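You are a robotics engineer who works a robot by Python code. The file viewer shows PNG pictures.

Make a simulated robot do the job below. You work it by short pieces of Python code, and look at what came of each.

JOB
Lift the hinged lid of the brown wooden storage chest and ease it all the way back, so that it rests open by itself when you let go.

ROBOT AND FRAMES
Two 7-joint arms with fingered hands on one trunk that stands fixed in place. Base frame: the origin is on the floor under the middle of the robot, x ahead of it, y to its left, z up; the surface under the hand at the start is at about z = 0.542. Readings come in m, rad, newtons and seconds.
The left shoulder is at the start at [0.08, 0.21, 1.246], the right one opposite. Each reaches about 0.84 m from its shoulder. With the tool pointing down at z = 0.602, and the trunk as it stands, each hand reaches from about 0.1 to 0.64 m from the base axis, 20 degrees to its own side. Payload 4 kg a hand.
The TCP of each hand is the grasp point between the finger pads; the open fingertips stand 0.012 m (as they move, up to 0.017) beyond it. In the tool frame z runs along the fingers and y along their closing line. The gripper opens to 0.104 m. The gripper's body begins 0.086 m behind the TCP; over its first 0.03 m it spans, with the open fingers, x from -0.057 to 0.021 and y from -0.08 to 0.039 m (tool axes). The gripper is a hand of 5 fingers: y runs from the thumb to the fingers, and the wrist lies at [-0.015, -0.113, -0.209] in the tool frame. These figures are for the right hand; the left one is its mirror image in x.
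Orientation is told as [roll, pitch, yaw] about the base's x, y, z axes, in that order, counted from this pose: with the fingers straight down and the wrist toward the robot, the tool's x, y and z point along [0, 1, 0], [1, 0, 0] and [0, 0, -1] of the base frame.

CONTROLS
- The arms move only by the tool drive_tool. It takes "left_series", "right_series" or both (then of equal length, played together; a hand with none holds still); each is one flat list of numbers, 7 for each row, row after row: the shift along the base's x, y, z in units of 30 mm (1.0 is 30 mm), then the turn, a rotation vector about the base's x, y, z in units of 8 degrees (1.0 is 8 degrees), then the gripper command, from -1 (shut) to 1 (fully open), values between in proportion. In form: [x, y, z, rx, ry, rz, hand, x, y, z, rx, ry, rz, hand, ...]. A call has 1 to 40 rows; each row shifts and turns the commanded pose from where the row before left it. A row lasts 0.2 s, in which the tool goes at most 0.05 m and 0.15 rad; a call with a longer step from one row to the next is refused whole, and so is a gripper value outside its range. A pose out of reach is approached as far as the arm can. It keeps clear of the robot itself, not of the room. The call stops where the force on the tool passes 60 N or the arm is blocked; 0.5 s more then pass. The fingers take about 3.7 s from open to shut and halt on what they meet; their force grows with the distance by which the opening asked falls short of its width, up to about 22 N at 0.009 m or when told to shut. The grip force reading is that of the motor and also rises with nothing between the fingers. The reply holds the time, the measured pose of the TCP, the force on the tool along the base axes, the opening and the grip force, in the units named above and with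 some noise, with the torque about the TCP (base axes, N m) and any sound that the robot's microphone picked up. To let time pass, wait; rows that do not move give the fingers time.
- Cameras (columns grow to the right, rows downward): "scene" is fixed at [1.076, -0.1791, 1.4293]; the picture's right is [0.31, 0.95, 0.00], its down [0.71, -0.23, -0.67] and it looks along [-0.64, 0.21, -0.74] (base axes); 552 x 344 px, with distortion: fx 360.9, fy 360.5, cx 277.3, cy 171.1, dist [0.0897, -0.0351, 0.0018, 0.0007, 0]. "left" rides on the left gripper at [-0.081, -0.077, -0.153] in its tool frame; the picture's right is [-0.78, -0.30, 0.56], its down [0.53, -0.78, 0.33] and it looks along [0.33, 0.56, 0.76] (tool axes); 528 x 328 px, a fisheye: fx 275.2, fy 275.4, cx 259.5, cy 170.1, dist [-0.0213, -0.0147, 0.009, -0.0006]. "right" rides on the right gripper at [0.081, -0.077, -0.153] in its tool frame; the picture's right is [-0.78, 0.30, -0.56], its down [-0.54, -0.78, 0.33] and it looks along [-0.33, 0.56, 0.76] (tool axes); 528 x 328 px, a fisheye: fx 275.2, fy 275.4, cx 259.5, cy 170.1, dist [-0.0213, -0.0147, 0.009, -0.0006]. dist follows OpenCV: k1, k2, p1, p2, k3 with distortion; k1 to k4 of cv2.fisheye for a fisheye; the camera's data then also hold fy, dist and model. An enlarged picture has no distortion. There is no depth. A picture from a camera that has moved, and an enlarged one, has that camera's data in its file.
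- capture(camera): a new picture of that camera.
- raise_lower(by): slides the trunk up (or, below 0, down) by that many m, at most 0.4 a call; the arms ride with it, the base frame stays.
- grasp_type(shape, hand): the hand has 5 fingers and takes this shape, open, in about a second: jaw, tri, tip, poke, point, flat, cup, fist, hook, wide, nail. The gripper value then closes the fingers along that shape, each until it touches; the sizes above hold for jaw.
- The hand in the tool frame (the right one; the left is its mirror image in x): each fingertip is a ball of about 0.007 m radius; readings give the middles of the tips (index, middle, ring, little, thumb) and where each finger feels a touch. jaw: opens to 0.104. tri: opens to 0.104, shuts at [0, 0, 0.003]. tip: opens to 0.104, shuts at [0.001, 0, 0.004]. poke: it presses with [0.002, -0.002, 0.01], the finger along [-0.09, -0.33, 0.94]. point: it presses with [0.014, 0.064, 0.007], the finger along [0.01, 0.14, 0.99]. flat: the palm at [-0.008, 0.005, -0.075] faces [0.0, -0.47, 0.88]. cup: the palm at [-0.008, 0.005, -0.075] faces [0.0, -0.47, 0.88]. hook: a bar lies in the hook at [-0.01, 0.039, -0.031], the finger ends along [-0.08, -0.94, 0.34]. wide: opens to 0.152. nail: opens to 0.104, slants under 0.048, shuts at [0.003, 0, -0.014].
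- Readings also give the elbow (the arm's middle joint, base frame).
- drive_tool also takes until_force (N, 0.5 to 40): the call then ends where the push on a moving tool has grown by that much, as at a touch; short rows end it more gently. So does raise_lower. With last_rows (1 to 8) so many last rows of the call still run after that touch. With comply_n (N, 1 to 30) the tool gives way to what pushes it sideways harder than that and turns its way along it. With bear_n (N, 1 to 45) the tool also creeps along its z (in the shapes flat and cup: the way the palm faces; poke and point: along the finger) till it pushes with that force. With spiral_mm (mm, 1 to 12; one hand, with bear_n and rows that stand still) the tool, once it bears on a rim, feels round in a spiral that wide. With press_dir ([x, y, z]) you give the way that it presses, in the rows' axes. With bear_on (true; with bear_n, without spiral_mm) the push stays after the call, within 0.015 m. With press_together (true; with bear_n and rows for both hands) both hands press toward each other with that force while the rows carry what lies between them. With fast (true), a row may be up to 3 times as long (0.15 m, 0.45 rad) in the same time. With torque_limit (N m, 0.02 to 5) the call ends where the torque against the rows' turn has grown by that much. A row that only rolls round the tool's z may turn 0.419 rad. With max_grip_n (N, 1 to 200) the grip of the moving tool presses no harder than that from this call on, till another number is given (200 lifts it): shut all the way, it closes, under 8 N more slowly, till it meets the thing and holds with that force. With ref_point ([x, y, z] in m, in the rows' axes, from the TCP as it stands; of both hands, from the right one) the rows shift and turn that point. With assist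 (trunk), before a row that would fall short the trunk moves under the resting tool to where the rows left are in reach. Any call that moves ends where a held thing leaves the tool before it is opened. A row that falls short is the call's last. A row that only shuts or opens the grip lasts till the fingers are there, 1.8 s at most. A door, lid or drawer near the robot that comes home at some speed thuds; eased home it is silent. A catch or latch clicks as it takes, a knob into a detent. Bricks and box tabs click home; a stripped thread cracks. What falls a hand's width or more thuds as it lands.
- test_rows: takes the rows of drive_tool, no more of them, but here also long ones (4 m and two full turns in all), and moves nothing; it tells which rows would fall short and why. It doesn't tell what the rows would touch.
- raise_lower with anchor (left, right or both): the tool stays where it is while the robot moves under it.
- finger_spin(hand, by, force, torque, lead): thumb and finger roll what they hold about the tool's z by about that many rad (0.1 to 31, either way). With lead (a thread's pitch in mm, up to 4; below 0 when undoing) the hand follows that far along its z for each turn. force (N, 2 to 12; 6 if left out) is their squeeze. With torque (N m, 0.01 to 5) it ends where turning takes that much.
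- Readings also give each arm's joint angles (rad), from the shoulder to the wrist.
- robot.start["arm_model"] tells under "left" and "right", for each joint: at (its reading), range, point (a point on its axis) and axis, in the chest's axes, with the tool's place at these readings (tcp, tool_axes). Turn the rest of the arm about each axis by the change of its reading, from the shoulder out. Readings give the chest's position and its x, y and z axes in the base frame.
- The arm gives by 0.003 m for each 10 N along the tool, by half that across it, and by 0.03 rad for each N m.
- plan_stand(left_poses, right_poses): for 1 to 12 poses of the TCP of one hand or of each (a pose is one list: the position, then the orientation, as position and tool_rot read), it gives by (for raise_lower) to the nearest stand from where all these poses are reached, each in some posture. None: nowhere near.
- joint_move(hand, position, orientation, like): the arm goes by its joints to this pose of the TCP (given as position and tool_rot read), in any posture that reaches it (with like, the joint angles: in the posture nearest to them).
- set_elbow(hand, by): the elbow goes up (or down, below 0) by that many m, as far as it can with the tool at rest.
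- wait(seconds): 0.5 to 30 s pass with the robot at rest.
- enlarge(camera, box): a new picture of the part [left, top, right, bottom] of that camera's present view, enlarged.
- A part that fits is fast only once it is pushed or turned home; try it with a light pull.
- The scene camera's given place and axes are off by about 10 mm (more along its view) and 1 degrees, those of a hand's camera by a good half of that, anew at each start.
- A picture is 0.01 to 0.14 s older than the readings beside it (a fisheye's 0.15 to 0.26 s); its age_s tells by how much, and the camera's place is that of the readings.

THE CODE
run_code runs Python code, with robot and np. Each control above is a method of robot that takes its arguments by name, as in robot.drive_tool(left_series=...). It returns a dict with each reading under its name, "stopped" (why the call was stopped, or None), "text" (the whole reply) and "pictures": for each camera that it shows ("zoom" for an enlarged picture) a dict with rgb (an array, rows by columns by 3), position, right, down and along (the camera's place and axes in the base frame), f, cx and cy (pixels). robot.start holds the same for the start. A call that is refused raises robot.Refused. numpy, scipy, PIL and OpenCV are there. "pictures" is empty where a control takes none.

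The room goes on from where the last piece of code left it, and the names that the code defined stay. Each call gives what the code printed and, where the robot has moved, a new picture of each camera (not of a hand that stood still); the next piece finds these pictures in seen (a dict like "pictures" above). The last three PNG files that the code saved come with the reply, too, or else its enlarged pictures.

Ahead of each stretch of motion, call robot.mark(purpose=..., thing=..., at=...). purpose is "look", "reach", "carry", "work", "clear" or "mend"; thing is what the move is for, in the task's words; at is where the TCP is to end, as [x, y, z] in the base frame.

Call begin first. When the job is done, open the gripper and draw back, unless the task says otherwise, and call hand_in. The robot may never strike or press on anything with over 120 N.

Request:
begin()

```text
The code runs in /workdir/runs/start0.
time_s: 0.0
left_position: [0.4866, 0.1969, 1.0556]
left_tool_rot: [-0.001, 0.0, 0.0]
left_wrist_force: [0.6, 0.4, 0.1]
left_ft_torque: [-0.02, -0.03, -0.03]
left_gripper_width: 0.1038
left_gripper_force: 0.0
left_shape: jaw
left_fingertips: [[-0.0065, 0.0582, 0.0026], [0.0107, 0.0593, 0.0046], [0.0284, 0.0595, -0.0002], [0.042, 0.0566, -0.0188], [-0.0001, -0.0592, 0.0026]]
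left_joint angles: [0.024, 0.637, -0.019, 1.998, 0.016, -1.988, 0.007]
left_elbow: [0.2408, 0.2125, 0.9911]
right_position: [0.5145, -0.2709, 0.9769]
right_tool_rot: [0.001, 0.002, -0.001]
right_wrist_force: [1.1, 0.4, -0.9]
right_ft_torque: [0.01, 0.03, 0.03]
right_gripper_width: 0.1037
right_gripper_force: 0.0
right_shape: jaw
right_fingertips: [[0.006, 0.0572, 0.0029], [-0.0112, 0.0588, 0.0044], [-0.0278, 0.06, 0.0], [-0.043, 0.0559, -0.019], [0.0002, -0.0583, 0.0023]]
right_joint angles: [0.009, 0.485, 0.281, 1.84, 0.051, -1.684, -0.278]
right_elbow: [0.2049, -0.2042, 0.9719]
trunk travel left (down, up): [-0.621, 0.219]
chest position: [0.0028, -0.0001, 1.2465]
chest axes: [[1.0, 0.0004, -0.0025], [-0.0004, 1.0, 0.0001], [0.0025, -0.0001, 1.0]]
at 0 s; pictures: scene, right, left
```

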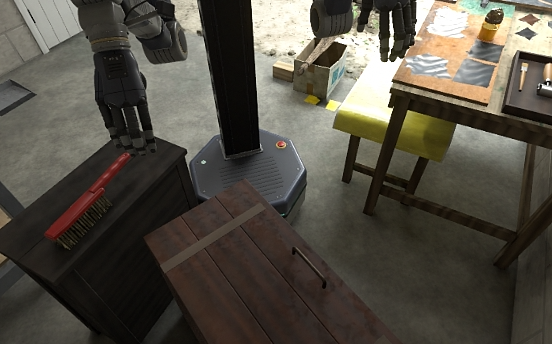

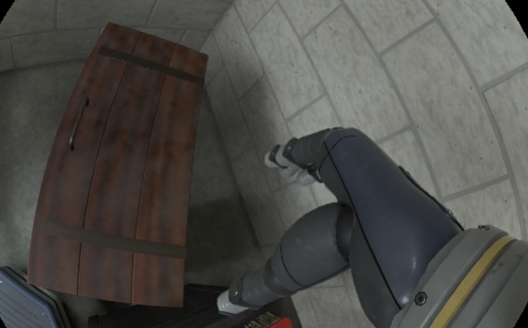

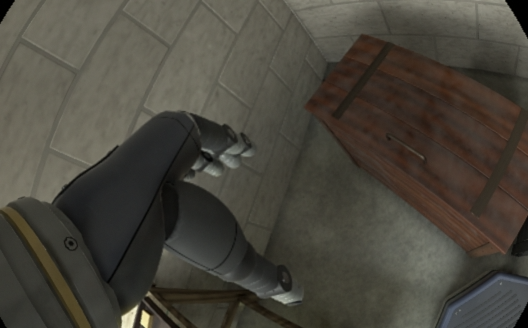

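```python
import json
from PIL import Image
S=robot.start
print(S.keys())
for k,p in S['pictures'].items():
    print(k,{a:(b if a!='rgb' else b.shape) for a,b in p.items()})
print(S['arm_model'])
z1=robot.enlarge(camera='scene',box=[260,220,360,310])
z2=robot.enlarge(camera='right',box=[30,75,130,175])
z3=robot.enlarge(camera='left',box=[360,100,460,200])
for z in (z1,z2,z3):
    print({a:(b if a!='rgb' else b.shape) for a,b in z['pictures']['zoom'].items()})
```

```text
dict_keys(['stopped', 'text', 'time_s', 'left_position', 'left_tool_rot', 'left_wrist_force', 'left_ft_torque', 'left_gripper_width', 'left_gripper_force', 'left_shape', 'left_fingertips', 'left_joint angles', 'left_elbow', 'right_position', 'right_tool_rot', 'right_wrist_force', 'right_ft_torque', 'right_gripper_width', 'right_gripper_force', 'right_shape', 'right_fingertips', 'right_joint angles', 'right_elbow', 'trunk travel left (down, up)', 'chest position', 'chest axes', 'pictures', 'arm_model'])
scene {'position': array([ 1.076 , -0.1791,  1.4293]), 'right': array([0.3087, 0.9512, 0.    ]), 'down': array([ 0.7071, -0.2295, -0.6688]), 'along': array([-0.6361,  0.2064, -0.7435]), 'f': 360.9, 'cx': 277.3, 'cy': 171.1, 'fy': 360.5, 'dist': array([ 0.0897, -0.0351,  0.0018,  0.0007,  0.    ]), 'model': 'radial', 'age_s': 0.049, 'rgb': (344, 552, 3)}
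right {'position': array([ 0.4387, -0.1895,  1.129 ]), 'right': array([ 0.2964, -0.7766,  0.556 ]), 'down': array([-0.7775, -0.5343, -0.3318]), 'along': array([ 0.5547, -0.334 , -0.7621]), 'f': 275.2, 'cx': 259.5, 'cy': 170.1, 'fy': 275.4, 'dist': array([-0.0213, -0.0147,  0.009 , -0.0006]), 'model': 'fisheye', 'age_s': 0.234, 'rgb': (328, 528, 3)}
left {'position': array([0.4086, 0.1154, 1.2069]), 'right': array([-0.2955, -0.7774, -0.5553]), 'down': array([-0.7776,  0.5334, -0.3329]), 'along': array([ 0.555 ,  0.3334, -0.7621]), 'f': 275.2, 'cx': 259.5, 'cy': 170.1, 'fy': 275.4, 'dist': array([-0.0213, -0.0147,  0.009 , -0.0006]), 'model': 'fisheye', 'age_s': 0.188, 'rgb': (328, 528, 3)}
{'left': {'at': [0.02391, 0.63652, -0.01937, 1.99893, 0.01536, -1.98793, 0.00663], 'range': [[-1.8675, 1.8675], [-1.15192, 2.16421], [-2.56563, 2.56563], [0.03491, 2.56563], [-2.86234, 2.86234], [-2.00713, 2.00713], [-3.00197, 3.00197]], 'point': [[0.0767, 0.2101, 0.0703], [0.0769, 0.2101, 0.0003], [0.1305, 0.2114, -0.072], [0.2397, 0.2144, -0.2525], [0.2685, 0.2136, -0.1588], [0.367, 0.2124, 0.0199], [0.4094, 0.2124, -0.0358]], 'axis': [[-0.0025, 0.0001, 1.0], [0.024, -0.9997, 0.0002], [-0.5962, -0.0142, 0.8027], [0.0085, -0.9999, -0.0113], [-0.4828, 0.0058, -0.8757], [-0.005, -1.0, -0.0039], [-0.605, -0.0001, 0.7962]], 'slides': [False, False, False, False, False, False, False], 'tcp': [0.4813, 0.1974, -0.1889], 'tool_axes': [[-0.0003, 1.0, -0.0002], [1.0, 0.0003, 0.004], [0.004, -0.0002, -1.0]]}, 'right': {'at': [0.0082, 0.4852, 0.28135, 1.83905, 0.05044, -1.68477, -0.27821], 'range': [[-1.8675, 1.8675], [-1.15192, 2.16421], [-2.56563, 2.56563], [0.03491, 2.56563], [-2.86234, 2.86234], [-2.00713, 2.00713], [-3.00197, 3.00197]], 'point': [[0.0767, -0.2099, 0.0703], [0.0769, -0.2099, 0.0003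], [0.119, -0.2102, -0.0792], [0.2005, -0.2053, -0.2737], [0.2534, -0.23, -0.1949], [0.3946, -0.2857, -0.0586], [0.4369, -0.2857, -0.1143]], 'axis': [[0.0025, -0.0001, -1.0], [-0.0081, -1.0, 0.0001], [0.4686, -0.0039, -0.8834], [-0.253, -0.9587, -0.13], [0.6919, -0.2733, 0.6683], [-0.2186, -0.9615, -0.1668], [0.6049, 0.0006, -0.7963]], 'slides': [False, False, False, False, False, False, False], 'tcp': [0.5089, -0.2706, -0.2674], 'tool_axes': [[-0.0001, 1.0, 0.0007], [1.0, 0.0001, 0.0038], [0.0038, 0.0007, -1.0]]}}
{'position': array([ 1.076 , -0.1791,  1.4293]), 'right': array([0.3087, 0.9512, 0.    ]), 'down': array([ 0.7071, -0.2295, -0.6688]), 'along': array([-0.6361,  0.2064, -0.7435]), 'f': 1414.2, 'cx': 148.7, 'cy': -190.5, 'age_s': 0.049, 'rgb': (347, 552, 3)}
{'position': array([ 0.4387, -0.1895,  1.129 ]), 'right': array([ 0.2964, -0.7766,  0.556 ]), 'down': array([-0.7775, -0.5343, -0.3318]), 'along': array([ 0.5547, -0.334 , -0.7621]), 'f': 741.0, 'cx': 907.4, 'cy': 442.7, 'age_s': 0.234, 'rgb': (528, 528, 3)}
{'position': array([0.4086, 0.1154, 1.2069]), 'right': array([-0.2955, -0.7774, -0.5553]), 'down': array([-0.7776,  0.5334, -0.3329]), 'along': array([ 0.555 ,  0.3334, -0.7621]), 'f': 945.3, 'cx': -363.7, 'cy': 354.8, 'age_s': 0.188, 'rgb': (528, 528, 3)}
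at 0 s; pictures: 002_zoom.png, 003_zoom.png, 004_zoom.png
```

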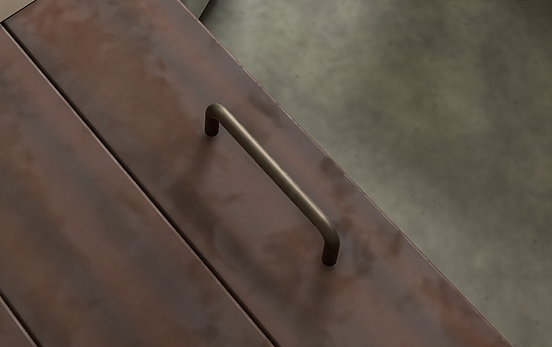

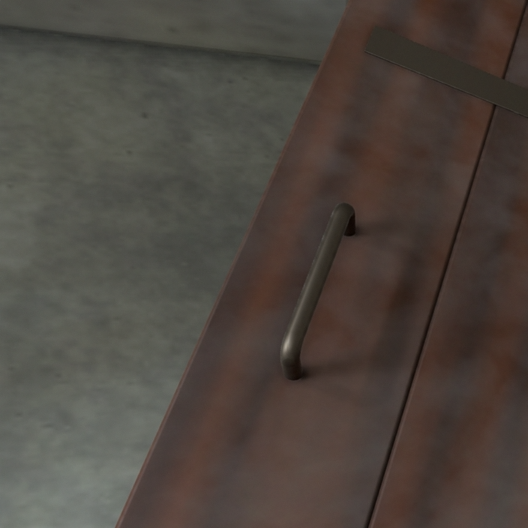

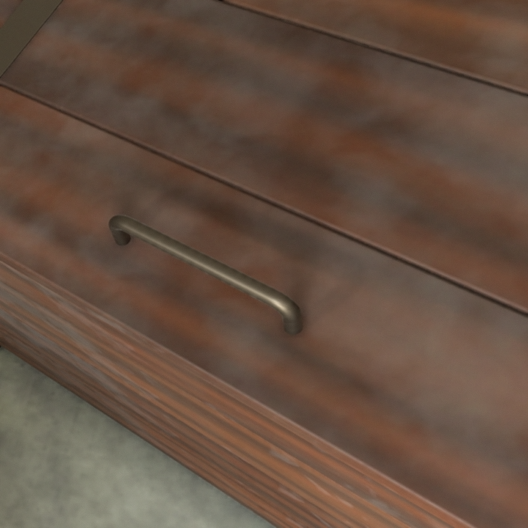

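```python
import cv2
def ray(p,u,v):
    if 'dist' in p:
        K=np.array([[p['f'],0,p['cx']],[0,p['fy'],p['cy']],[0,0,1.]])
        pt=np.array([[[u,v]]],float)
        if p['model']=='fisheye': x,y=cv2.fisheye.undistortPoints(pt,K,np.array(p['dist'],float))[0,0]
        else: x,y=cv2.undistortPoints(pt,K,np.array(p['dist'],float))[0,0]
    else:
        x=(u-p['cx'])/p['f'];y=(v-p['cy'])/p['f']
    d=x*np.array(p['right'])+y*np.array(p['down'])+np.array(p['along'])
    return np.array(p['position']),d/np.linalg.norm(d)
def proj(p,X):
    X=np.atleast_2d(X)-p['position']
    C=np.stack([X@p['right'],X@p['down'],X@p['along']],1)
    if 'dist' in p:
        K=np.array([[p['f'],0,p['cx']],[0,p['fy'],p['cy']],[0,0,1.]])
        if p['model']=='fisheye': return cv2.fisheye.projectPoints(C[None].astype(float),np.zeros(3),np.zeros(3),K,np.array(p['dist'],float))[0][0]
        return cv2.projectPoints(C,np.zeros(3),np.zeros(3),K,np.array(p['dist'],float))[0][:,0]
    return np.stack([p['f']*C[:,0]/C[:,2]+p['cx'],p['f']*C[:,1]/C[:,2]+p['cy']],1)
def tri(obs):
    A=np.zeros((3,3));b=np.zeros(3);R=[ray(*o) for o in obs]
    for o,d in R:
        M=np.eye(3)-np.outer(d,d);A+=M;b+=M@o
    X=np.linalg.solve(A,b)
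    return X,[round(float(np.linalg.norm(np.cross(X-o,d))),4) for o,d in R]
def onz(p,u,v,z):
    o,d=ray(p,u,v);return o+d*(z-o[2])/d[2]
np.set_printoptions(precision=4,suppress=True)
Z1,Z2,Z3=[z['pictures']['zoom'] for z in (z1,z2,z3)]
print('near foot',tri([(Z1,211,132),(Z2,292,374),(Z3,293,327)]))
print('far foot',tri([(Z1,329,261),(Z2,348,231),(Z3,122,240)]))
print('near top',tri([(Z1,215,109),(Z2,289,357),(Z3,288,303)]))
print('far top',tri([(Z1,332,236),(Z2,344,210),(Z3,117,221)]))
P0=S['pictures']
print('corner near front',tri([(P0['scene'],243,180),(P0['right'],27,285),(P0['left'],508,253)]))
print('corner near back',tri([(P0['scene'],144,237),(P0['right'],183,306)]))
print('corner far front',tri([(P0['right'],108,22),(P0['left'],305,105)]))
print('corner far back',tri([(P0['right'],208,55),(P0['left'],361,34)]))
z4=robot.enlarge(camera='scene',box=[100,160,300,344])
z5=robot.enlarge(camera='right',box=[10,190,230,328])
z6=robot.enlarge(camera='left',box=[290,10,528,270])
Z4,Z5,Z6=[z['pictures']['zoom'] for z in (z4,z5,z6)]
```

```text
near foot (array([ 0.624 , -0.005 ,  0.5537]), [0.0172, 0.0103, 0.0074])
far foot (array([0.7349, 0.037 , 0.5505]), [0.017, 0.0103, 0.0071])
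near top (array([ 0.625 , -0.005 ,  0.5852]), [0.0186, 0.0122, 0.0074])
far top (array([0.7322, 0.0366, 0.5818]), [0.0174, 0.0105, 0.0074])
corner near front (array([ 0.3277, -0.0694,  0.5591]), [0.0177, 0.0083, 0.0105])
corner near back (array([ 0.4535, -0.3709,  0.57  ]), [0.0113, 0.0113])
corner far front (array([0.987 , 0.1749, 0.5573]), [0.0022, 0.0022])
corner far back (array([ 1.1263, -0.1368,  0.5421]), [0.0013, 0.0013])
at 0 s; pictures: 005_zoom.png, 006_zoom.png, 007_zoom.png
```

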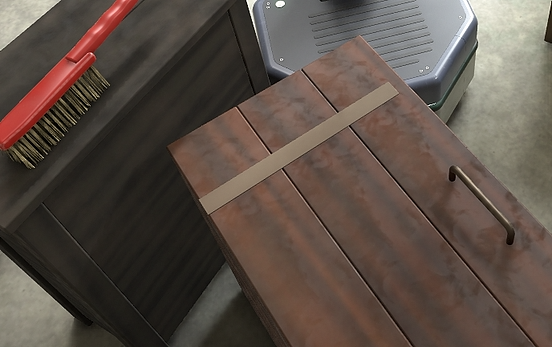

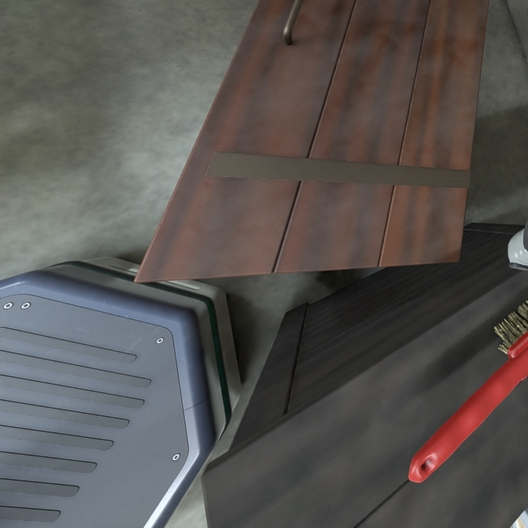

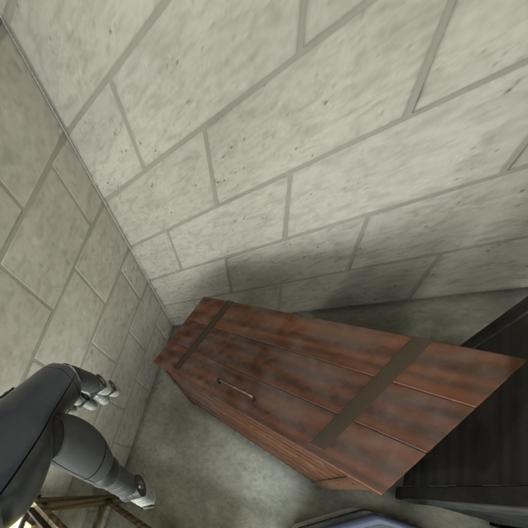

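```python
def zoom(cam,box):
    return robot.enlarge(camera=cam,box=box)['pictures']['zoom']
Z7=zoom('scene',[125,220,235,310])
Z8=zoom('left',[460,205,528,273])
Z9=zoom('left',[295,25,405,135])
```

```text
at 0 s; pictures: 008_zoom.png, 009_zoom.png, 010_zoom.png
```

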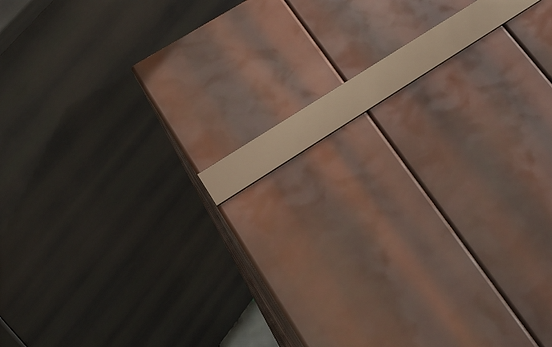

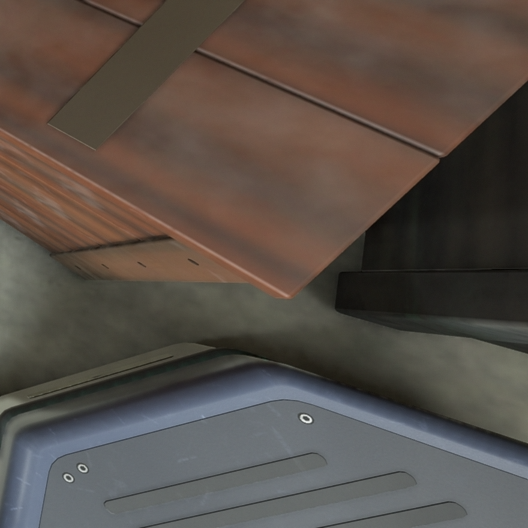

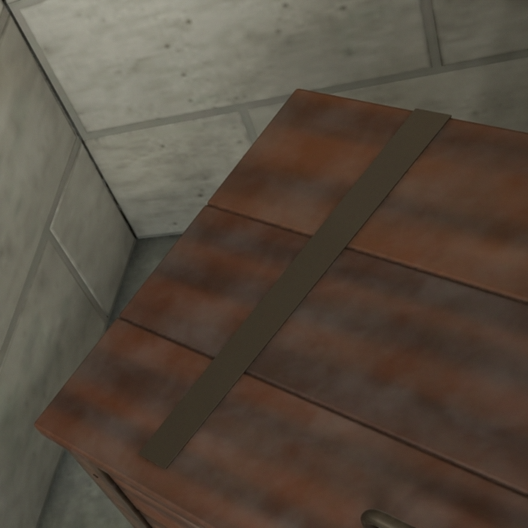

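```python
Z10=zoom('right',[90,5,220,100])
Z11=zoom('scene',[185,165,295,240])
Z12=zoom('scene',[0,100,230,344])
```

```text
at 0 s; pictures: 011_zoom.png, 012_zoom.png, 013_zoom.png
```

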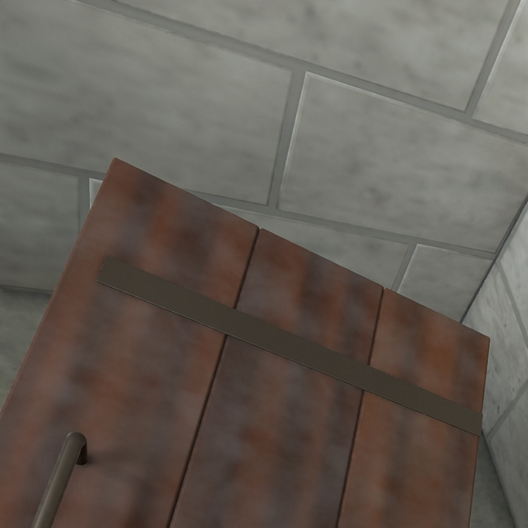

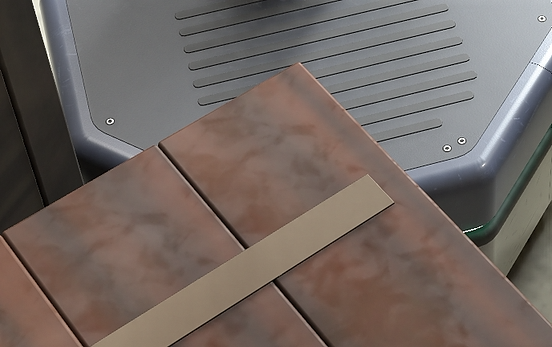

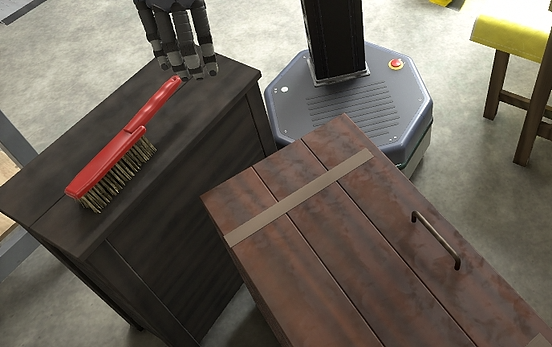

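```python
from scipy.optimize import least_squares
from scipy.spatial.transform import Rotation as Rot
obs={
'NF':[('s',Z11,300,63),('r',Z5,135,281),('l',Z8,288,296)],
'NB':[('s',Z7,134,66),('r',Z5,460,262)],
'FF':[('r',Z10,114,158),('l',Z9,35,424)],
'FB':[('r',Z10,490,337),('l',Z9,298,89)],
's1n':[('s',Z11,159,143),('r',Z5,273,272),('l',Z8,442,157)],
's2n':[('s',Z11,3,233),('r',Z5,379,266)],
's1f':[('r',Z10,260,228),('l',Z9,120,319)],
's2f':[('r',Z10,384,288),('l',Z9,208,205)],
'a1':[('s',Z11,368,174),('r',Z5,207,176),('l',Z8,96,150)],
'a2':[('s',Z11,394,202),('r',Z5,215,151),('l',Z8,48,124)],
'a3':[('s',Z7,198,175),('r',Z5,469,187)],
'a4':[('s',Z7,216,205),('r',Z5,471,171)],
'b1':[('r',Z10,98,283),('l',Z9,167,467)],
'b2':[('r',Z10,106,257),('l',Z9,140,455)],
'b3':[('r',Z10,481,436),('l',Z9,451,116)],
'b4':[('r',Z10,483,412),('l',Z9,416,109)],
'hnf':[('s',Z1,211,132),('r',Z2,292,374),('l',Z3,293,327)],
'hff':[('s',Z1,329,261),('r',Z2,348,231),('l',Z3,122,240)],
'hnt':[('s',Z1,215,109),('r',Z2,289,357),('l',Z3,288,303)],
'hft':[('s',Z1,332,236),('r',Z2,344,210),('l',Z3,117,221)],
}
names=list(obs)
def corr(p,c):
    # c: rotation (cam frame) , translation (cam frame)
    q=dict(p);Rc=np.stack([p['right'],p['down'],p['along']],1)
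    R2=Rc@Rot.from_rotvec(c[:3]).as_matrix()
    q['right'],q['down'],q['along']=R2.T;q['position']=np.array(p['position'])+Rc@c[3:]
    return q
def res(x,zprior=None):
    C={'s':x[:6],'r':x[6:12],'l':x[12:18]};h=x[18];X=x[19:].reshape(-1,3);r=[]
    for k,s in (('s',1),('r',.6),('l',.6)):
        r+=list(C[k][:3]/(0.011*s))+list(C[k][3:]/(np.array([.006,.006,.012])*s))
    for n,P in zip(names,X):
        for k,p,u,v in obs[n]:
            r+=list((proj(corr(p,C[k]),P)[0]-[u,v])/(1.5 if n[0]!='h' else 3))
        if n not in('hnt','hft'): r.append((P[2]-h-(0.002 if n[0] in 'ab' else 0))/0.0015)
    D=dict(zip(names,X))
    a=D['FF']-D['NF'];a2=D['FB']-D['NB'];b=D['NF']-D['NB']
    r+=list((a-a2)[:2]/0.002)+[a@b/np.linalg.norm(a)/0.002]
    if zprior: r.append((h-zprior)/0.002)
    return np.array(r)
x0=np.concatenate([np.zeros(18),[.55]]+[tri([o[1:] for o in obs[n]])[0] for n in names])
for zp in (None,0.542):
    f=least_squares(res,x0,kwargs=dict(zprior=zp))
    print('cost',f.cost,'h',f.x[18]);print(f.x[:18].reshape(3,6))
    cov=np.linalg.inv(f.jac.T@f.jac);print('sd h',cov[18,18]**.5, np.sqrt(np.diag(cov))[-3:])
    D=dict(zip(names,f.x[19:].reshape(-1,3)))
    for n in D: print(n,D[n])
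    a=D['FF']-D['NF'];print('L',np.linalg.norm(a),'yaw',np.degrees(np.arctan2(a[1],a[0])),'W',np.linalg.norm(D['NF']-D['NB']))
CC={'s':f.x[:6],'r':f.x[6:12],'l':f.x[12:18]}
```

```text
cost 11.073771336502686 h 0.5462552328982696
[[-0.0073 -0.0166 -0.0034 -0.0048  0.0026  0.0015]
 [-0.003  -0.0059  0.0013  0.001  -0.003  -0.0038]
 [ 0.0025 -0.007   0.0045  0.001   0.0026  0.0009]]
sd h 0.00956583090041249 [0.0054 0.0037 0.0092]
NF [ 0.3265 -0.0681  0.546 ]
NB [ 0.4481 -0.3899  0.5464]
FF [0.9971 0.1869 0.5461]
FB [ 1.1195 -0.1349  0.5469]
s1n [ 0.3663 -0.175   0.5467]
s2n [ 0.4076 -0.283   0.5463]
s1f [1.0365 0.0802 0.5459]
s2f [ 1.0782 -0.028   0.5462]
a1 [ 0.4345 -0.0493  0.5481]
a2 [ 0.461  -0.0388  0.5482]
a3 [ 0.5509 -0.3528  0.5484]
a4 [ 0.5766 -0.3434  0.5482]
b1 [0.8764 0.1175 0.5481]
b2 [0.9018 0.129  0.5481]
b3 [ 0.9933 -0.1846  0.5481]
b4 [ 1.0202 -0.174   0.5487]
hnf [ 0.6244 -0.0079  0.5461]
hff [0.7355 0.0341 0.5459]
hnt [ 0.6257 -0.0079  0.5777]
hft [0.733  0.0338 0.5766]
L 0.7174523643240046 yaw 20.820737662612498 W 0.3439820431429984
cost 11.16790142462421 h 0.5421766850126025
[[-0.0086 -0.0164 -0.0036 -0.0047  0.0035 -0.001 ]
 [-0.0032 -0.0059  0.0011  0.0011 -0.0026 -0.0027]
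 [ 0.0022 -0.0072  0.0048  0.0008  0.0031  0.0016]]
sd h 0.0019579428218735443 [0.0041 0.0036 0.0033]
NF [ 0.3261 -0.0682  0.5419]
NB [ 0.4483 -0.3917  0.5423]
FF [1.0001 0.1881 0.542 ]
FB [ 1.1231 -0.1353  0.5428]
s1n [ 0.3661 -0.1757  0.5426]
s2n [ 0.4076 -0.2842  0.5423]
s1f [1.0396 0.0809 0.5419]
s2f [ 1.0815 -0.0279  0.5421]
a1 [ 0.4346 -0.0493  0.5441]
a2 [ 0.4613 -0.0387  0.5442]
a3 [ 0.5515 -0.3544  0.5443]
a4 [ 0.5773 -0.3449  0.5441]
b1 [0.8788 0.1184 0.544 ]
b2 [0.9043 0.1299 0.5441]
b3 [ 0.9962 -0.1852  0.544 ]
b4 [ 1.0232 -0.1746  0.5446]
hnf [ 0.6255 -0.0077  0.5421]
hff [0.7371 0.0346 0.5419]
hnt [ 0.6267 -0.0077  0.574 ]
hft [0.7345 0.0342 0.5729]
L 0.7211151758040064 yaw 20.820936095052915 W 0.34574119085638744
at 0 s; pictures: none, as the robot has not moved
```

```python
def save(p,name,g=1.0,s=1):
    im=(255*(p['rgb']/255.)**g).astype(np.uint8)
    if s!=1: im=cv2.resize(im,None,fx=s,fy=s,interpolation=cv2.INTER_CUBIC)
    Image.fromarray(im).save(name)
Z13=zoom('scene',[140,260,230,344]);save(Z13,'a.png',0.55,2)
Z14=zoom('scene',[70,40,190,165]);save(Z14,'b.png',0.6,2)
Z15=zoom('left',[298,92,348,142]);save(Z15,'c.png',0.6,1.5)
```

```text
at 0 s; pictures: a.png, b.png, c.png
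```

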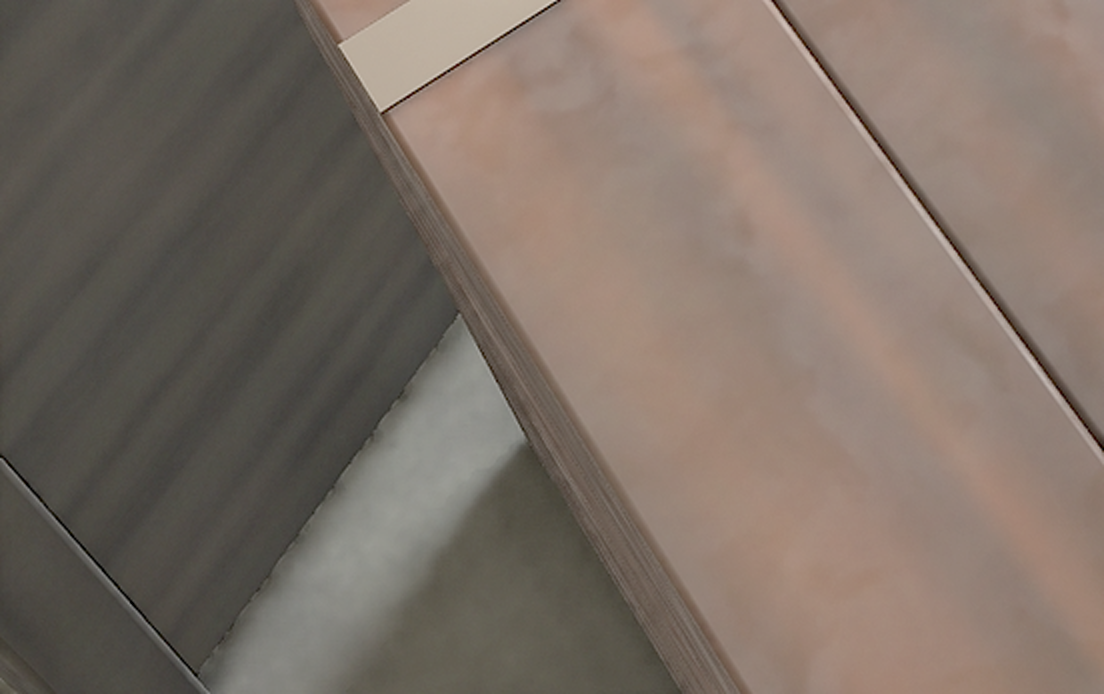

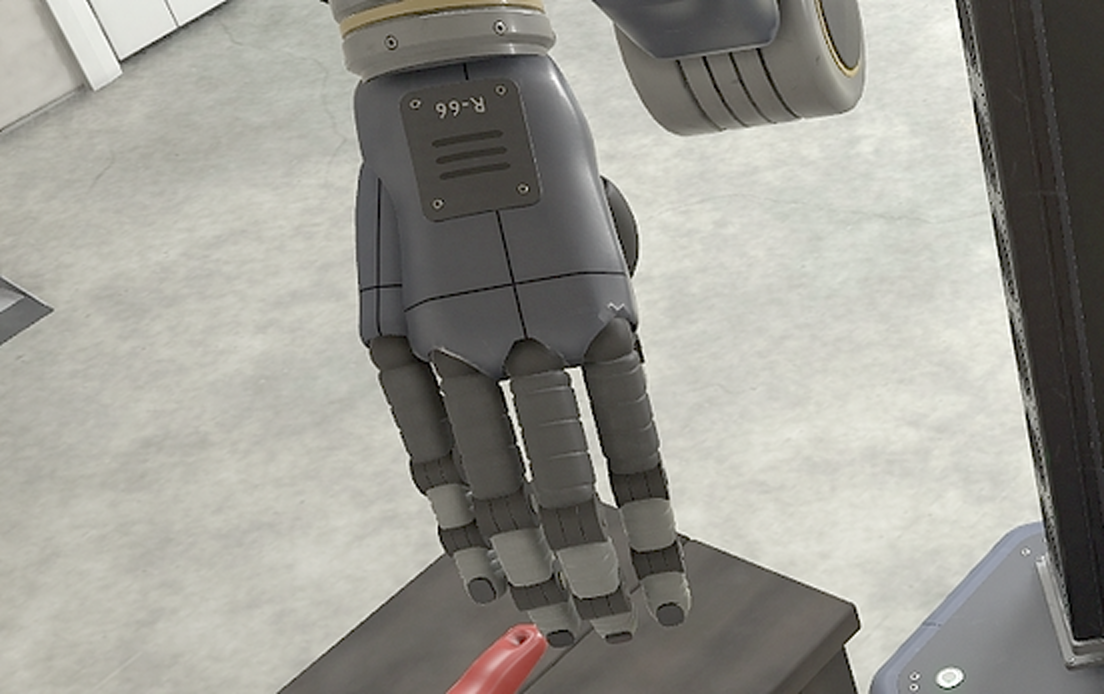

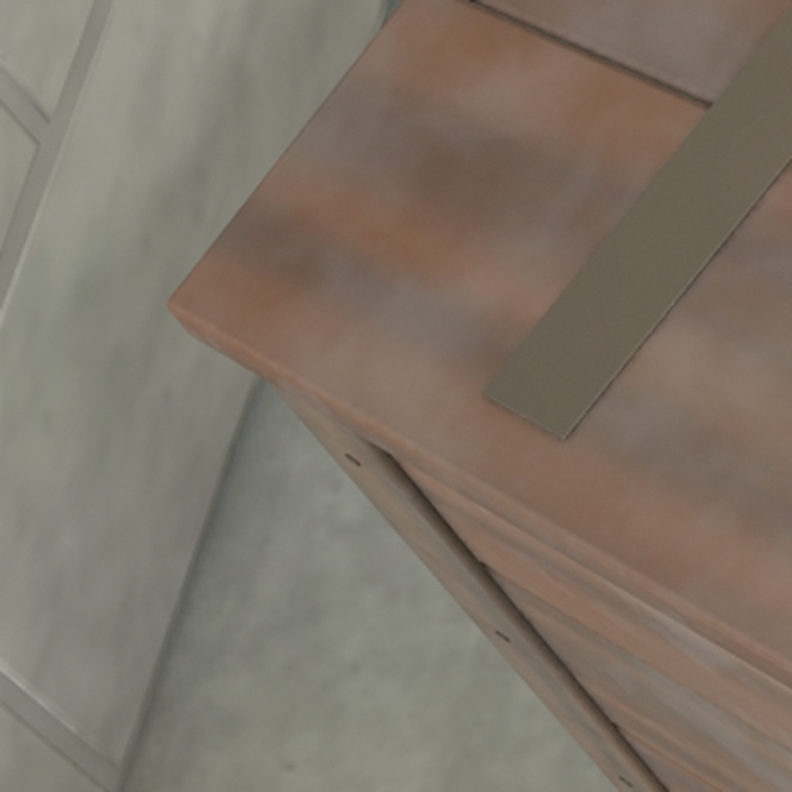

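```python
psi=np.radians(20.82)
A_=np.array([np.cos(psi),np.sin(psi),0]);B_=np.array([-np.sin(psi),np.cos(psi),0]);Z_=np.array([0,0,1.])
O=D['NB'].copy();O[2]=0
def lidc(P): 
    P=np.array(P)-O;return np.array([P@A_,P@B_,P[2]])
q=corr(Z15,CC['l'])
for t in (0,.015,.02,.025,.03): print(t,proj(q,D['FF']-[0,0,t])*1.5)
sc=corr(P0['scene'],CC['s']);rc=corr(P0['right'],CC['r']);lc=corr(P0['left'],CC['l'])
# cabinet top corner and brush hole
c1,e=tri([(corr(Z14,CC['s']),855/2,605/2),(corr(Z8,CC['l']),337,310),(corr(Z5,CC['r']),202,468)]);print('cab corner',c1,e,lidc(c1))
bh,e=tri([(corr(Z14,CC['s']),518/2,637/2),(corr(Z5,CC['r']),424,467)]);print('brush hole',bh,e,lidc(bh))
for uv in [(187,150),(54,280),(0,235),(118,137)]:
    P=onz(sc,*uv,c1[2]);print(uv,P,lidc(P))
P=onz(sc,50,235,bh[2]+.02);print('brush end',P,lidc(P))
# floor corner of walls
P,e=tri([(corr(Z9,CC['l']),136,238),(corr(Z10,CC['r']),481,428)]);print(P,e)
P=onz(corr(Z9,CC['l']),136,238,0);print('wall corner',P,lidc(P))
for uv in [(0,72),(75,68),(208,90),(240,200),(262,270)]:
    P=onz(rc,*uv,0);print('wall',uv,P,lidc(P))
print('handle',lidc(D['hnt']),lidc(D['hft']),lidc(D['hnf']),lidc(D['hff']))
# check scene calibration against right fingertips
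R0=np.array([[0,1,0],[1,0,0],[0,0,-1.]]).T
tips=np.array(S['right_position'])+np.array(S['right_fingertips'])@R0.T
print(proj(corr(Z14,CC['s']),tips)*2, proj(Z14,tips)*2)
```

```text
0 [[168.4932 302.5554]]
0.015 [[190.7745 328.5868]]
0.02 [[198.0727 337.1133]]
0.025 [[205.3077 345.566 ]]
0.03 [[212.4805 353.946 ]]
cab corner [ 0.2731 -0.1701  0.6305] [0.0623, 0.1207, 0.0591] [-0.085   0.2693  0.6305]
brush hole [ 0.2872 -0.3824  0.7109] [0.0016, 0.0016] [-0.1472  0.066   0.7109]
(187, 150) [ 0.2329 -0.2248  0.6305] [-0.142   0.2325  0.6305]
(54, 280) [ 0.5634 -0.5677  0.6305] [ 0.0451 -0.2054  0.6305]
(0, 235) [ 0.3938 -0.7037  0.6305] [-0.1618 -0.2723  0.6305]
(118, 137) [ 0.1084 -0.4242  0.6305] [-0.3292  0.0904  0.6305]
brush end [ 0.5135 -0.538   0.7309] [ 0.009  -0.1599  0.7309]
[ 2.1405 -0.1351 -0.5376] [0.0769, 0.0769]
wall corner [ 1.6753 -0.039   0.    ] [ 1.2722 -0.1065  0.    ]
wall (0, 72) [0.8658 0.7739 0.    ] [0.8046 0.941  0.    ]
wall (75, 68) [1.1334 0.4343 0.    ] [0.934  0.5285 0.    ]
wall (208, 90) [ 1.5062 -0.2128  0.    ] [ 1.0524 -0.2088  0.    ]
wall (240, 200) [ 1.0369 -0.637   0.    ] [ 0.463  -0.4385  0.    ]
wall (262, 270) [ 0.767  -0.8792  0.    ] [ 0.1246 -0.569   0.    ]
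handle [0.3033 0.2954 0.574 ] [0.4189 0.2963 0.5729] [0.3021 0.2959 0.5421] [0.4215 0.2957 0.5419]
[[666.1378 595.1438]
 [612.4675 613.5826]
 [554.4096 617.7855]
 [483.6002 575.9004]
 [623.6495 378.2312]] [[612.7213 625.2542]
 [558.2658 644.0193]
 [499.1947 648.5442]
 [426.9192 606.7898]
 [571.2189 406.1549]]
at 0 s; pictures: none, as the robot has not moved
```

```python
Z16=zoom('right',[70,270,310,328]);save(Z16,'a.png',0.5,2)
Z17=zoom('scene',[0,125,215,344]);save(Z17,'b.png',0.5,2)
c1,e=tri([(corr(Z14,CC['s']),855/2,605/2),(corr(Z5,CC['r']),202,468)]);print('cab corner',c1,e,lidc(c1))
for uv in [(187,150),(54,280),(0,235),(118,137)]:
    P=onz(sc,*uv,c1[2]);print(uv,P,lidc(P))
```

```text
cab corner [ 0.2447 -0.2225  0.645 ] [0.0026, 0.0026] [-0.1301  0.2305  0.645 ]
(187, 150) [ 0.2483 -0.2241  0.645 ] [-0.1273  0.2277  0.645 ]
(54, 280) [ 0.5728 -0.5607  0.645 ] [ 0.0563 -0.2022  0.645 ]
(0, 235) [ 0.4062 -0.6942  0.645 ] [-0.1468 -0.2679  0.645 ]
(118, 137) [ 0.126  -0.4198  0.645 ] [-0.3112  0.0882  0.645 ]
at 0 s; pictures: a.png, b.png
```

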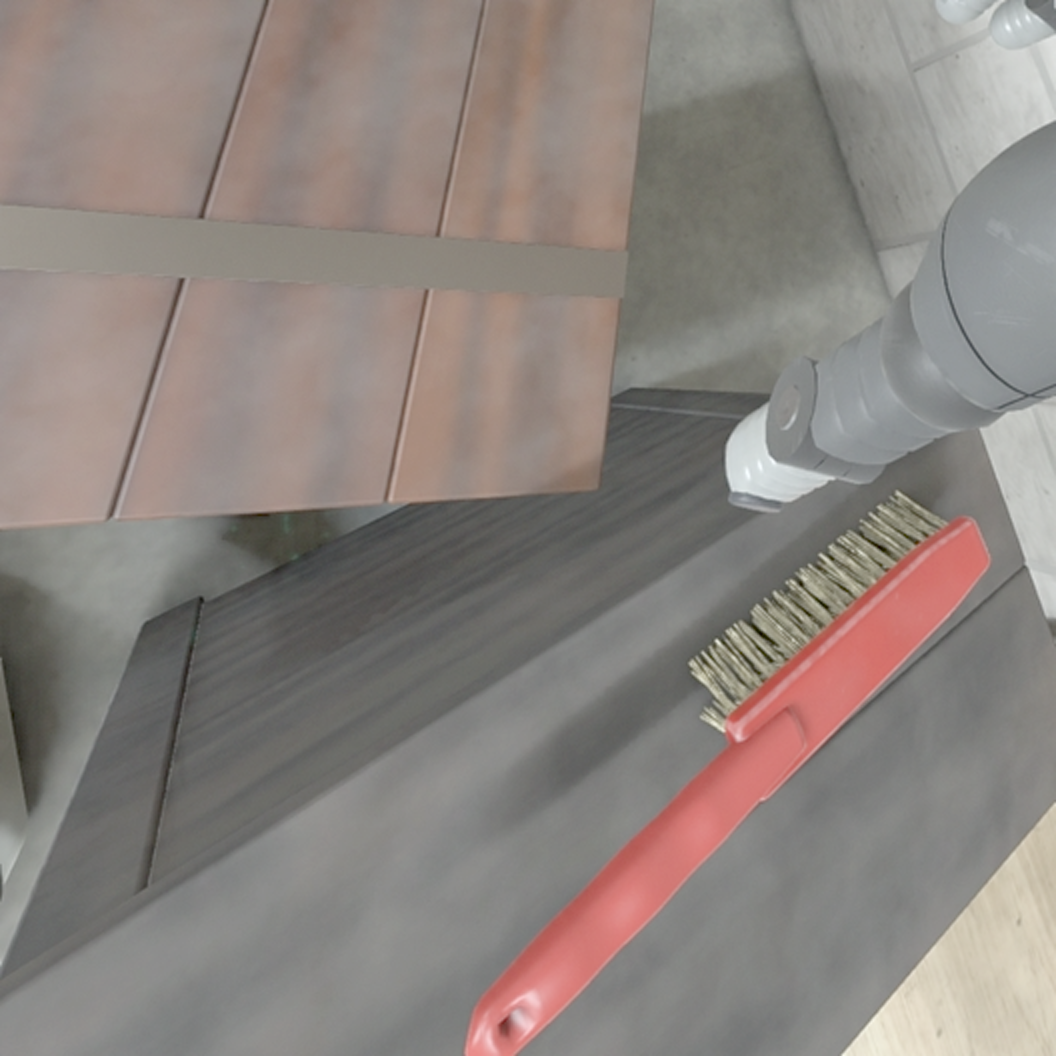

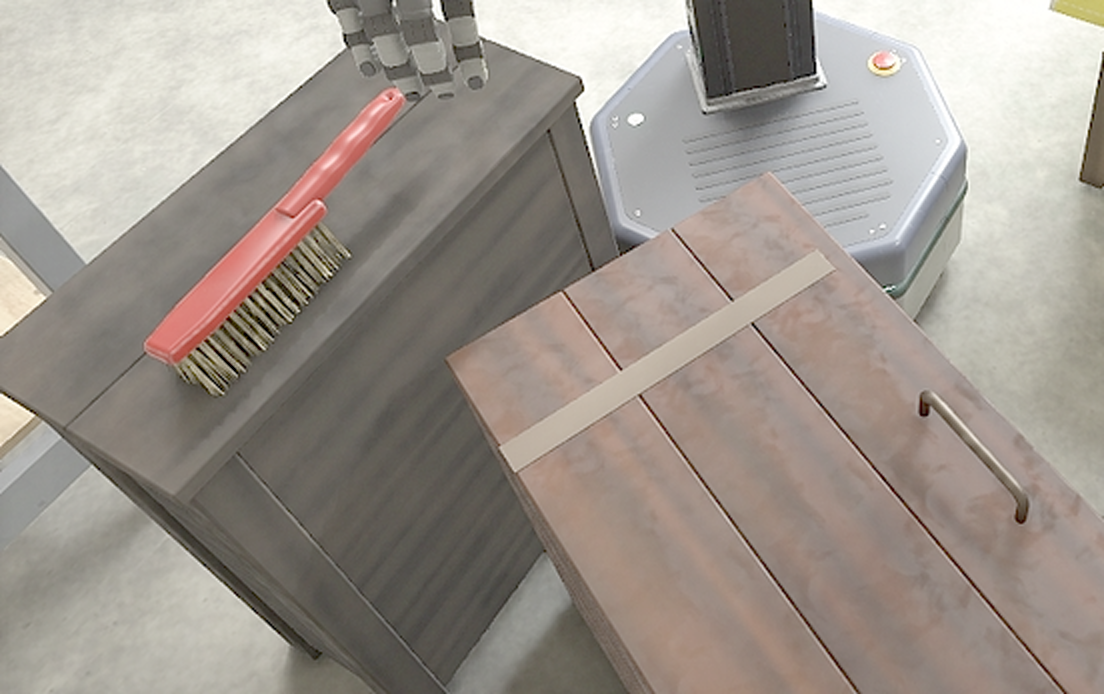

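```python
Z18=zoom('left',[455,225,515,265]);save(Z18,'a.png',0.6,2)
Z19=zoom('left',[310,105,390,185]);save(Z19,'b.png',0.6,2)
q=corr(Z8,CC['l'])
for uv in [(78,279),(50,255)]:
    print(lidc(onz(q,*uv,0)))
print('cam l',lidc(lc['position']),'cam r',lidc(rc['position']),'scene',lidc(sc['position']))
for z in (0.524,.45,.4,.3): print(z,lidc(onz(q,250,283,z)))
q=corr(Z15,CC['l'])
for z in (0.524,.5,.48,.45): print(z,lidc(onz(q,272/1.5,385/1.5,z)))
q=corr(Z13,CC['s'])
for uv in [(527,437),(683,692),(390,175)]:print(lidc(onz(q,uv[0]/2,uv[1]/2,0)))
```

```text
[0.0093 0.3401 0.    ]
[0.0424 0.3345 0.    ]
cam l [0.1421 0.4901 1.2042] cam r [0.0643 0.1934 1.1325] scene [ 0.6619 -0.0302  1.4277]
0.524 [0.0115 0.3467 0.524 ]
0.45 [-0.0027  0.3311  0.45  ]
0.4 [-0.0123  0.3206  0.4   ]
0.3 [-0.0315  0.2995  0.3   ]
0.524 [0.6871 0.3472 0.524 ]
0.5 [0.7064 0.3422 0.5   ]
0.48 [0.7224 0.338  0.48  ]
0.45 [0.7464 0.3317 0.45  ]
[ 0.006  -0.0047 -0.    ]
[ 0.1493 -0.0043  0.    ]
[-0.1516  0.0039  0.    ]
at 0 s; pictures: a.png, b.png
```

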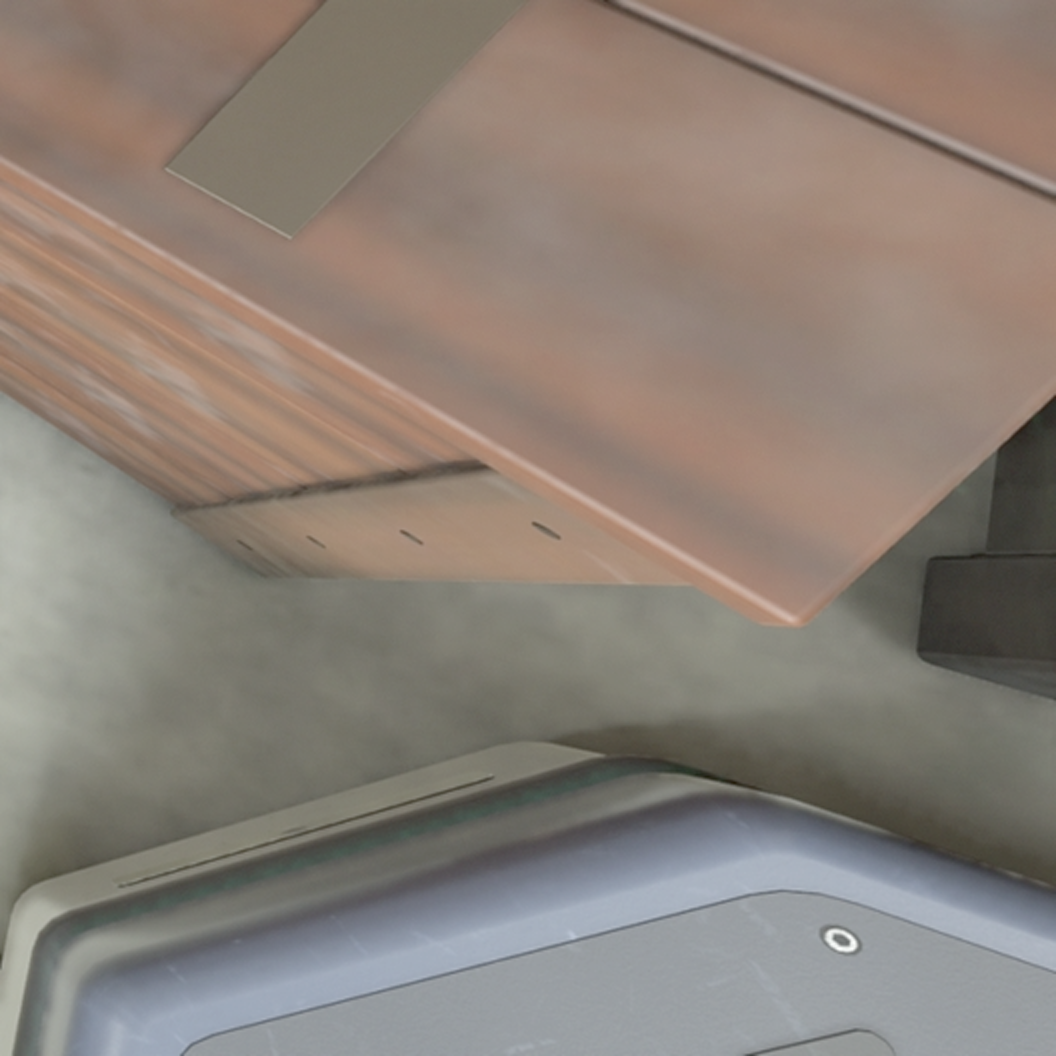

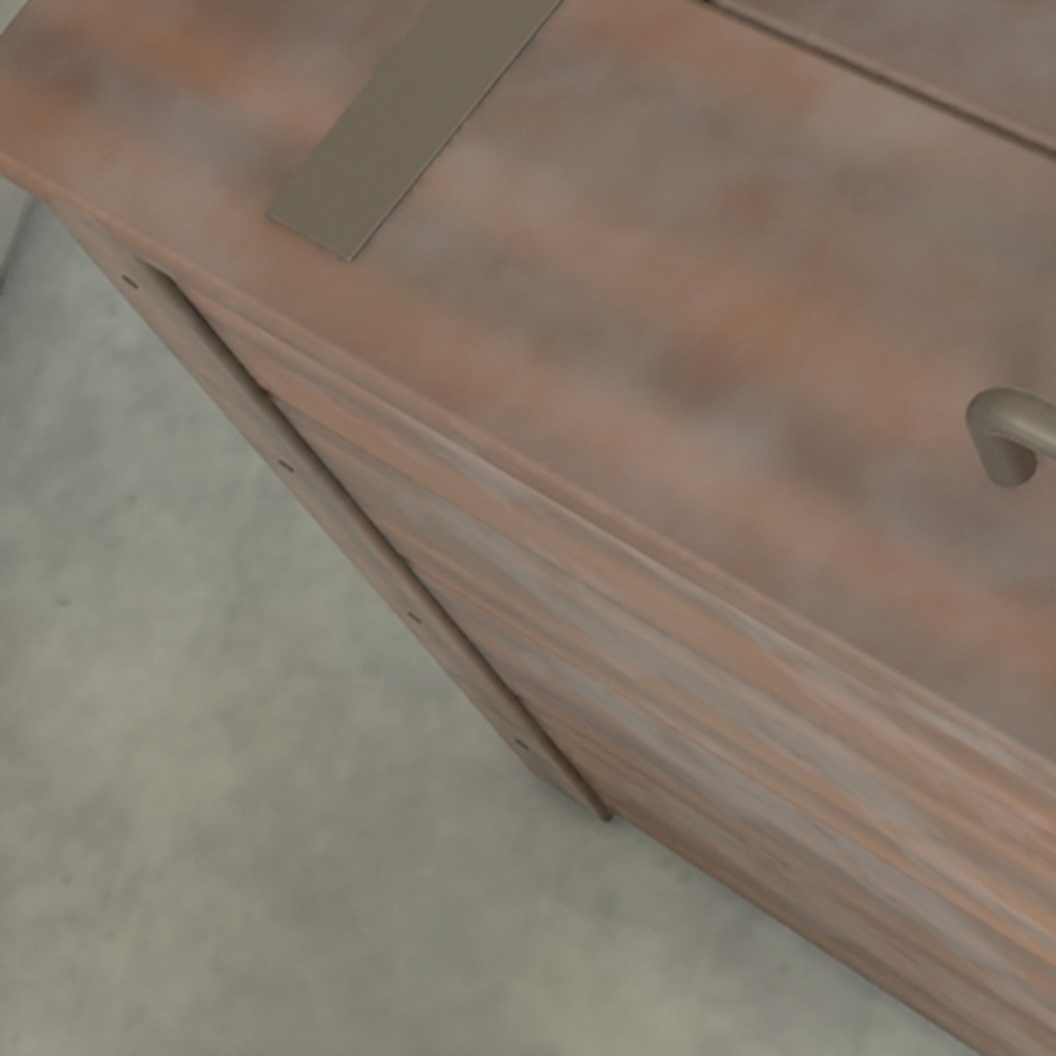

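```python
AM=S['arm_model']
CA=np.array(S['chest axes']).T
def fk(side,q,h):
    m=AM[side];R=np.eye(3);t=np.zeros(3);pts=[];axs=[]
    for i in range(7):
        p=np.array(m['point'][i]);a=np.array(m['axis'][i]);a/=np.linalg.norm(a)
        pts.append(R@p+t);axs.append(R@a)
        Ri=Rot.from_rotvec(a*(q[i]-m['at'][i])).as_matrix()
        t=t+R@(p-Ri@p);R=R@Ri
    c=np.array([0.0028,-0.0001,h])
    return CA@(R@np.array(m['tcp'])+t)+c,CA@R@np.array(m['tool_axes']).T,np.array(pts)@CA.T+c,np.array(axs)@CA.T
def ik(side,P,R,h,q0,n=80):
    q=np.array(q0,float);lim=np.array(AM[side]['range'])
    for _ in range(n):
        p,r,pts,axs=fk(side,q,h)
        e=np.r_[P-p,0.3*Rot.from_matrix(R@r.T).as_rotvec()]
        if np.linalg.norm(e)<3e-4:break
        J=np.r_[np.cross(axs,p-pts).T,0.3*axs.T]
        for k in range(3):
            dq=J.T@np.linalg.solve(J@J.T+3e-4*np.eye(6),e)
            bad=((q<=lim[:,0]+.011)&(dq<0))|((q>=lim[:,1]-.011)&(dq>0))
            if not bad.any():break
            J[:,bad]=0
        dq*=min(1,.3/(abs(dq).max()+1e-9))
        q=np.clip(q+dq,lim[:,0]+.01,lim[:,1]-.01)
    return q,np.linalg.norm(e),pts
def rpy(R): return Rot.from_matrix(R@R0.T).as_euler('xyz')
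def Rof(r): return Rot.from_euler('xyz',r).as_matrix()@R0
print(fk('left',S['left_joint angles'],1.2465)[0],fk('right',S['right_joint angles'],1.2465)[0])
H=O+np.array([0,0,0.524])   # point on hinge axis
def RA(th): return Rot.from_rotvec(A_*np.radians(th)).as_matrix()
def lidP(a,r,n,th): return H+RA(th)@(a*A_+r*B_+n*Z_)
def frame(y,z): return np.stack([np.cross(y,z),y,z],1)
# can a hand hold the handle at 100 deg?
for side in('left','right'):
  for sg in(1,-1):
    for t in(0,45):
      for lean in (0,40):
        R=RA(100-t)@Rot.from_rotvec(-B_*np.radians(lean)).as_matrix()@frame(sg*B_,-Z_)
        P=lidP(.33,.296,.05,100)
        w=P+R@np.array([-.015 if side=='right' else .015,-.113,-.209])
        print(side,sg,t,lean,round(np.hypot(w[0]-.08,w[1]-(.21 if side=='left' else -.21)),3))
```

```text
[0.4837 0.1975 1.0564] [ 0.5112 -0.2707  0.9781]
left 1 0 0 1.077
left 1 0 40 0.975
left 1 45 0 1.122
left 1 45 40 1.031
left -1 0 0 1.125
left -1 0 40 1.037
left -1 45 0 1.018
left -1 45 40 0.931
right 1 0 0 0.858
right 1 0 40 0.734
right 1 45 0 0.892
right 1 45 40 0.777
right -1 0 0 0.864
right -1 0 40 0.734
right -1 45 0 0.782
right -1 45 40 0.653
at 0 s; pictures: none, as the robot has not moved
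```

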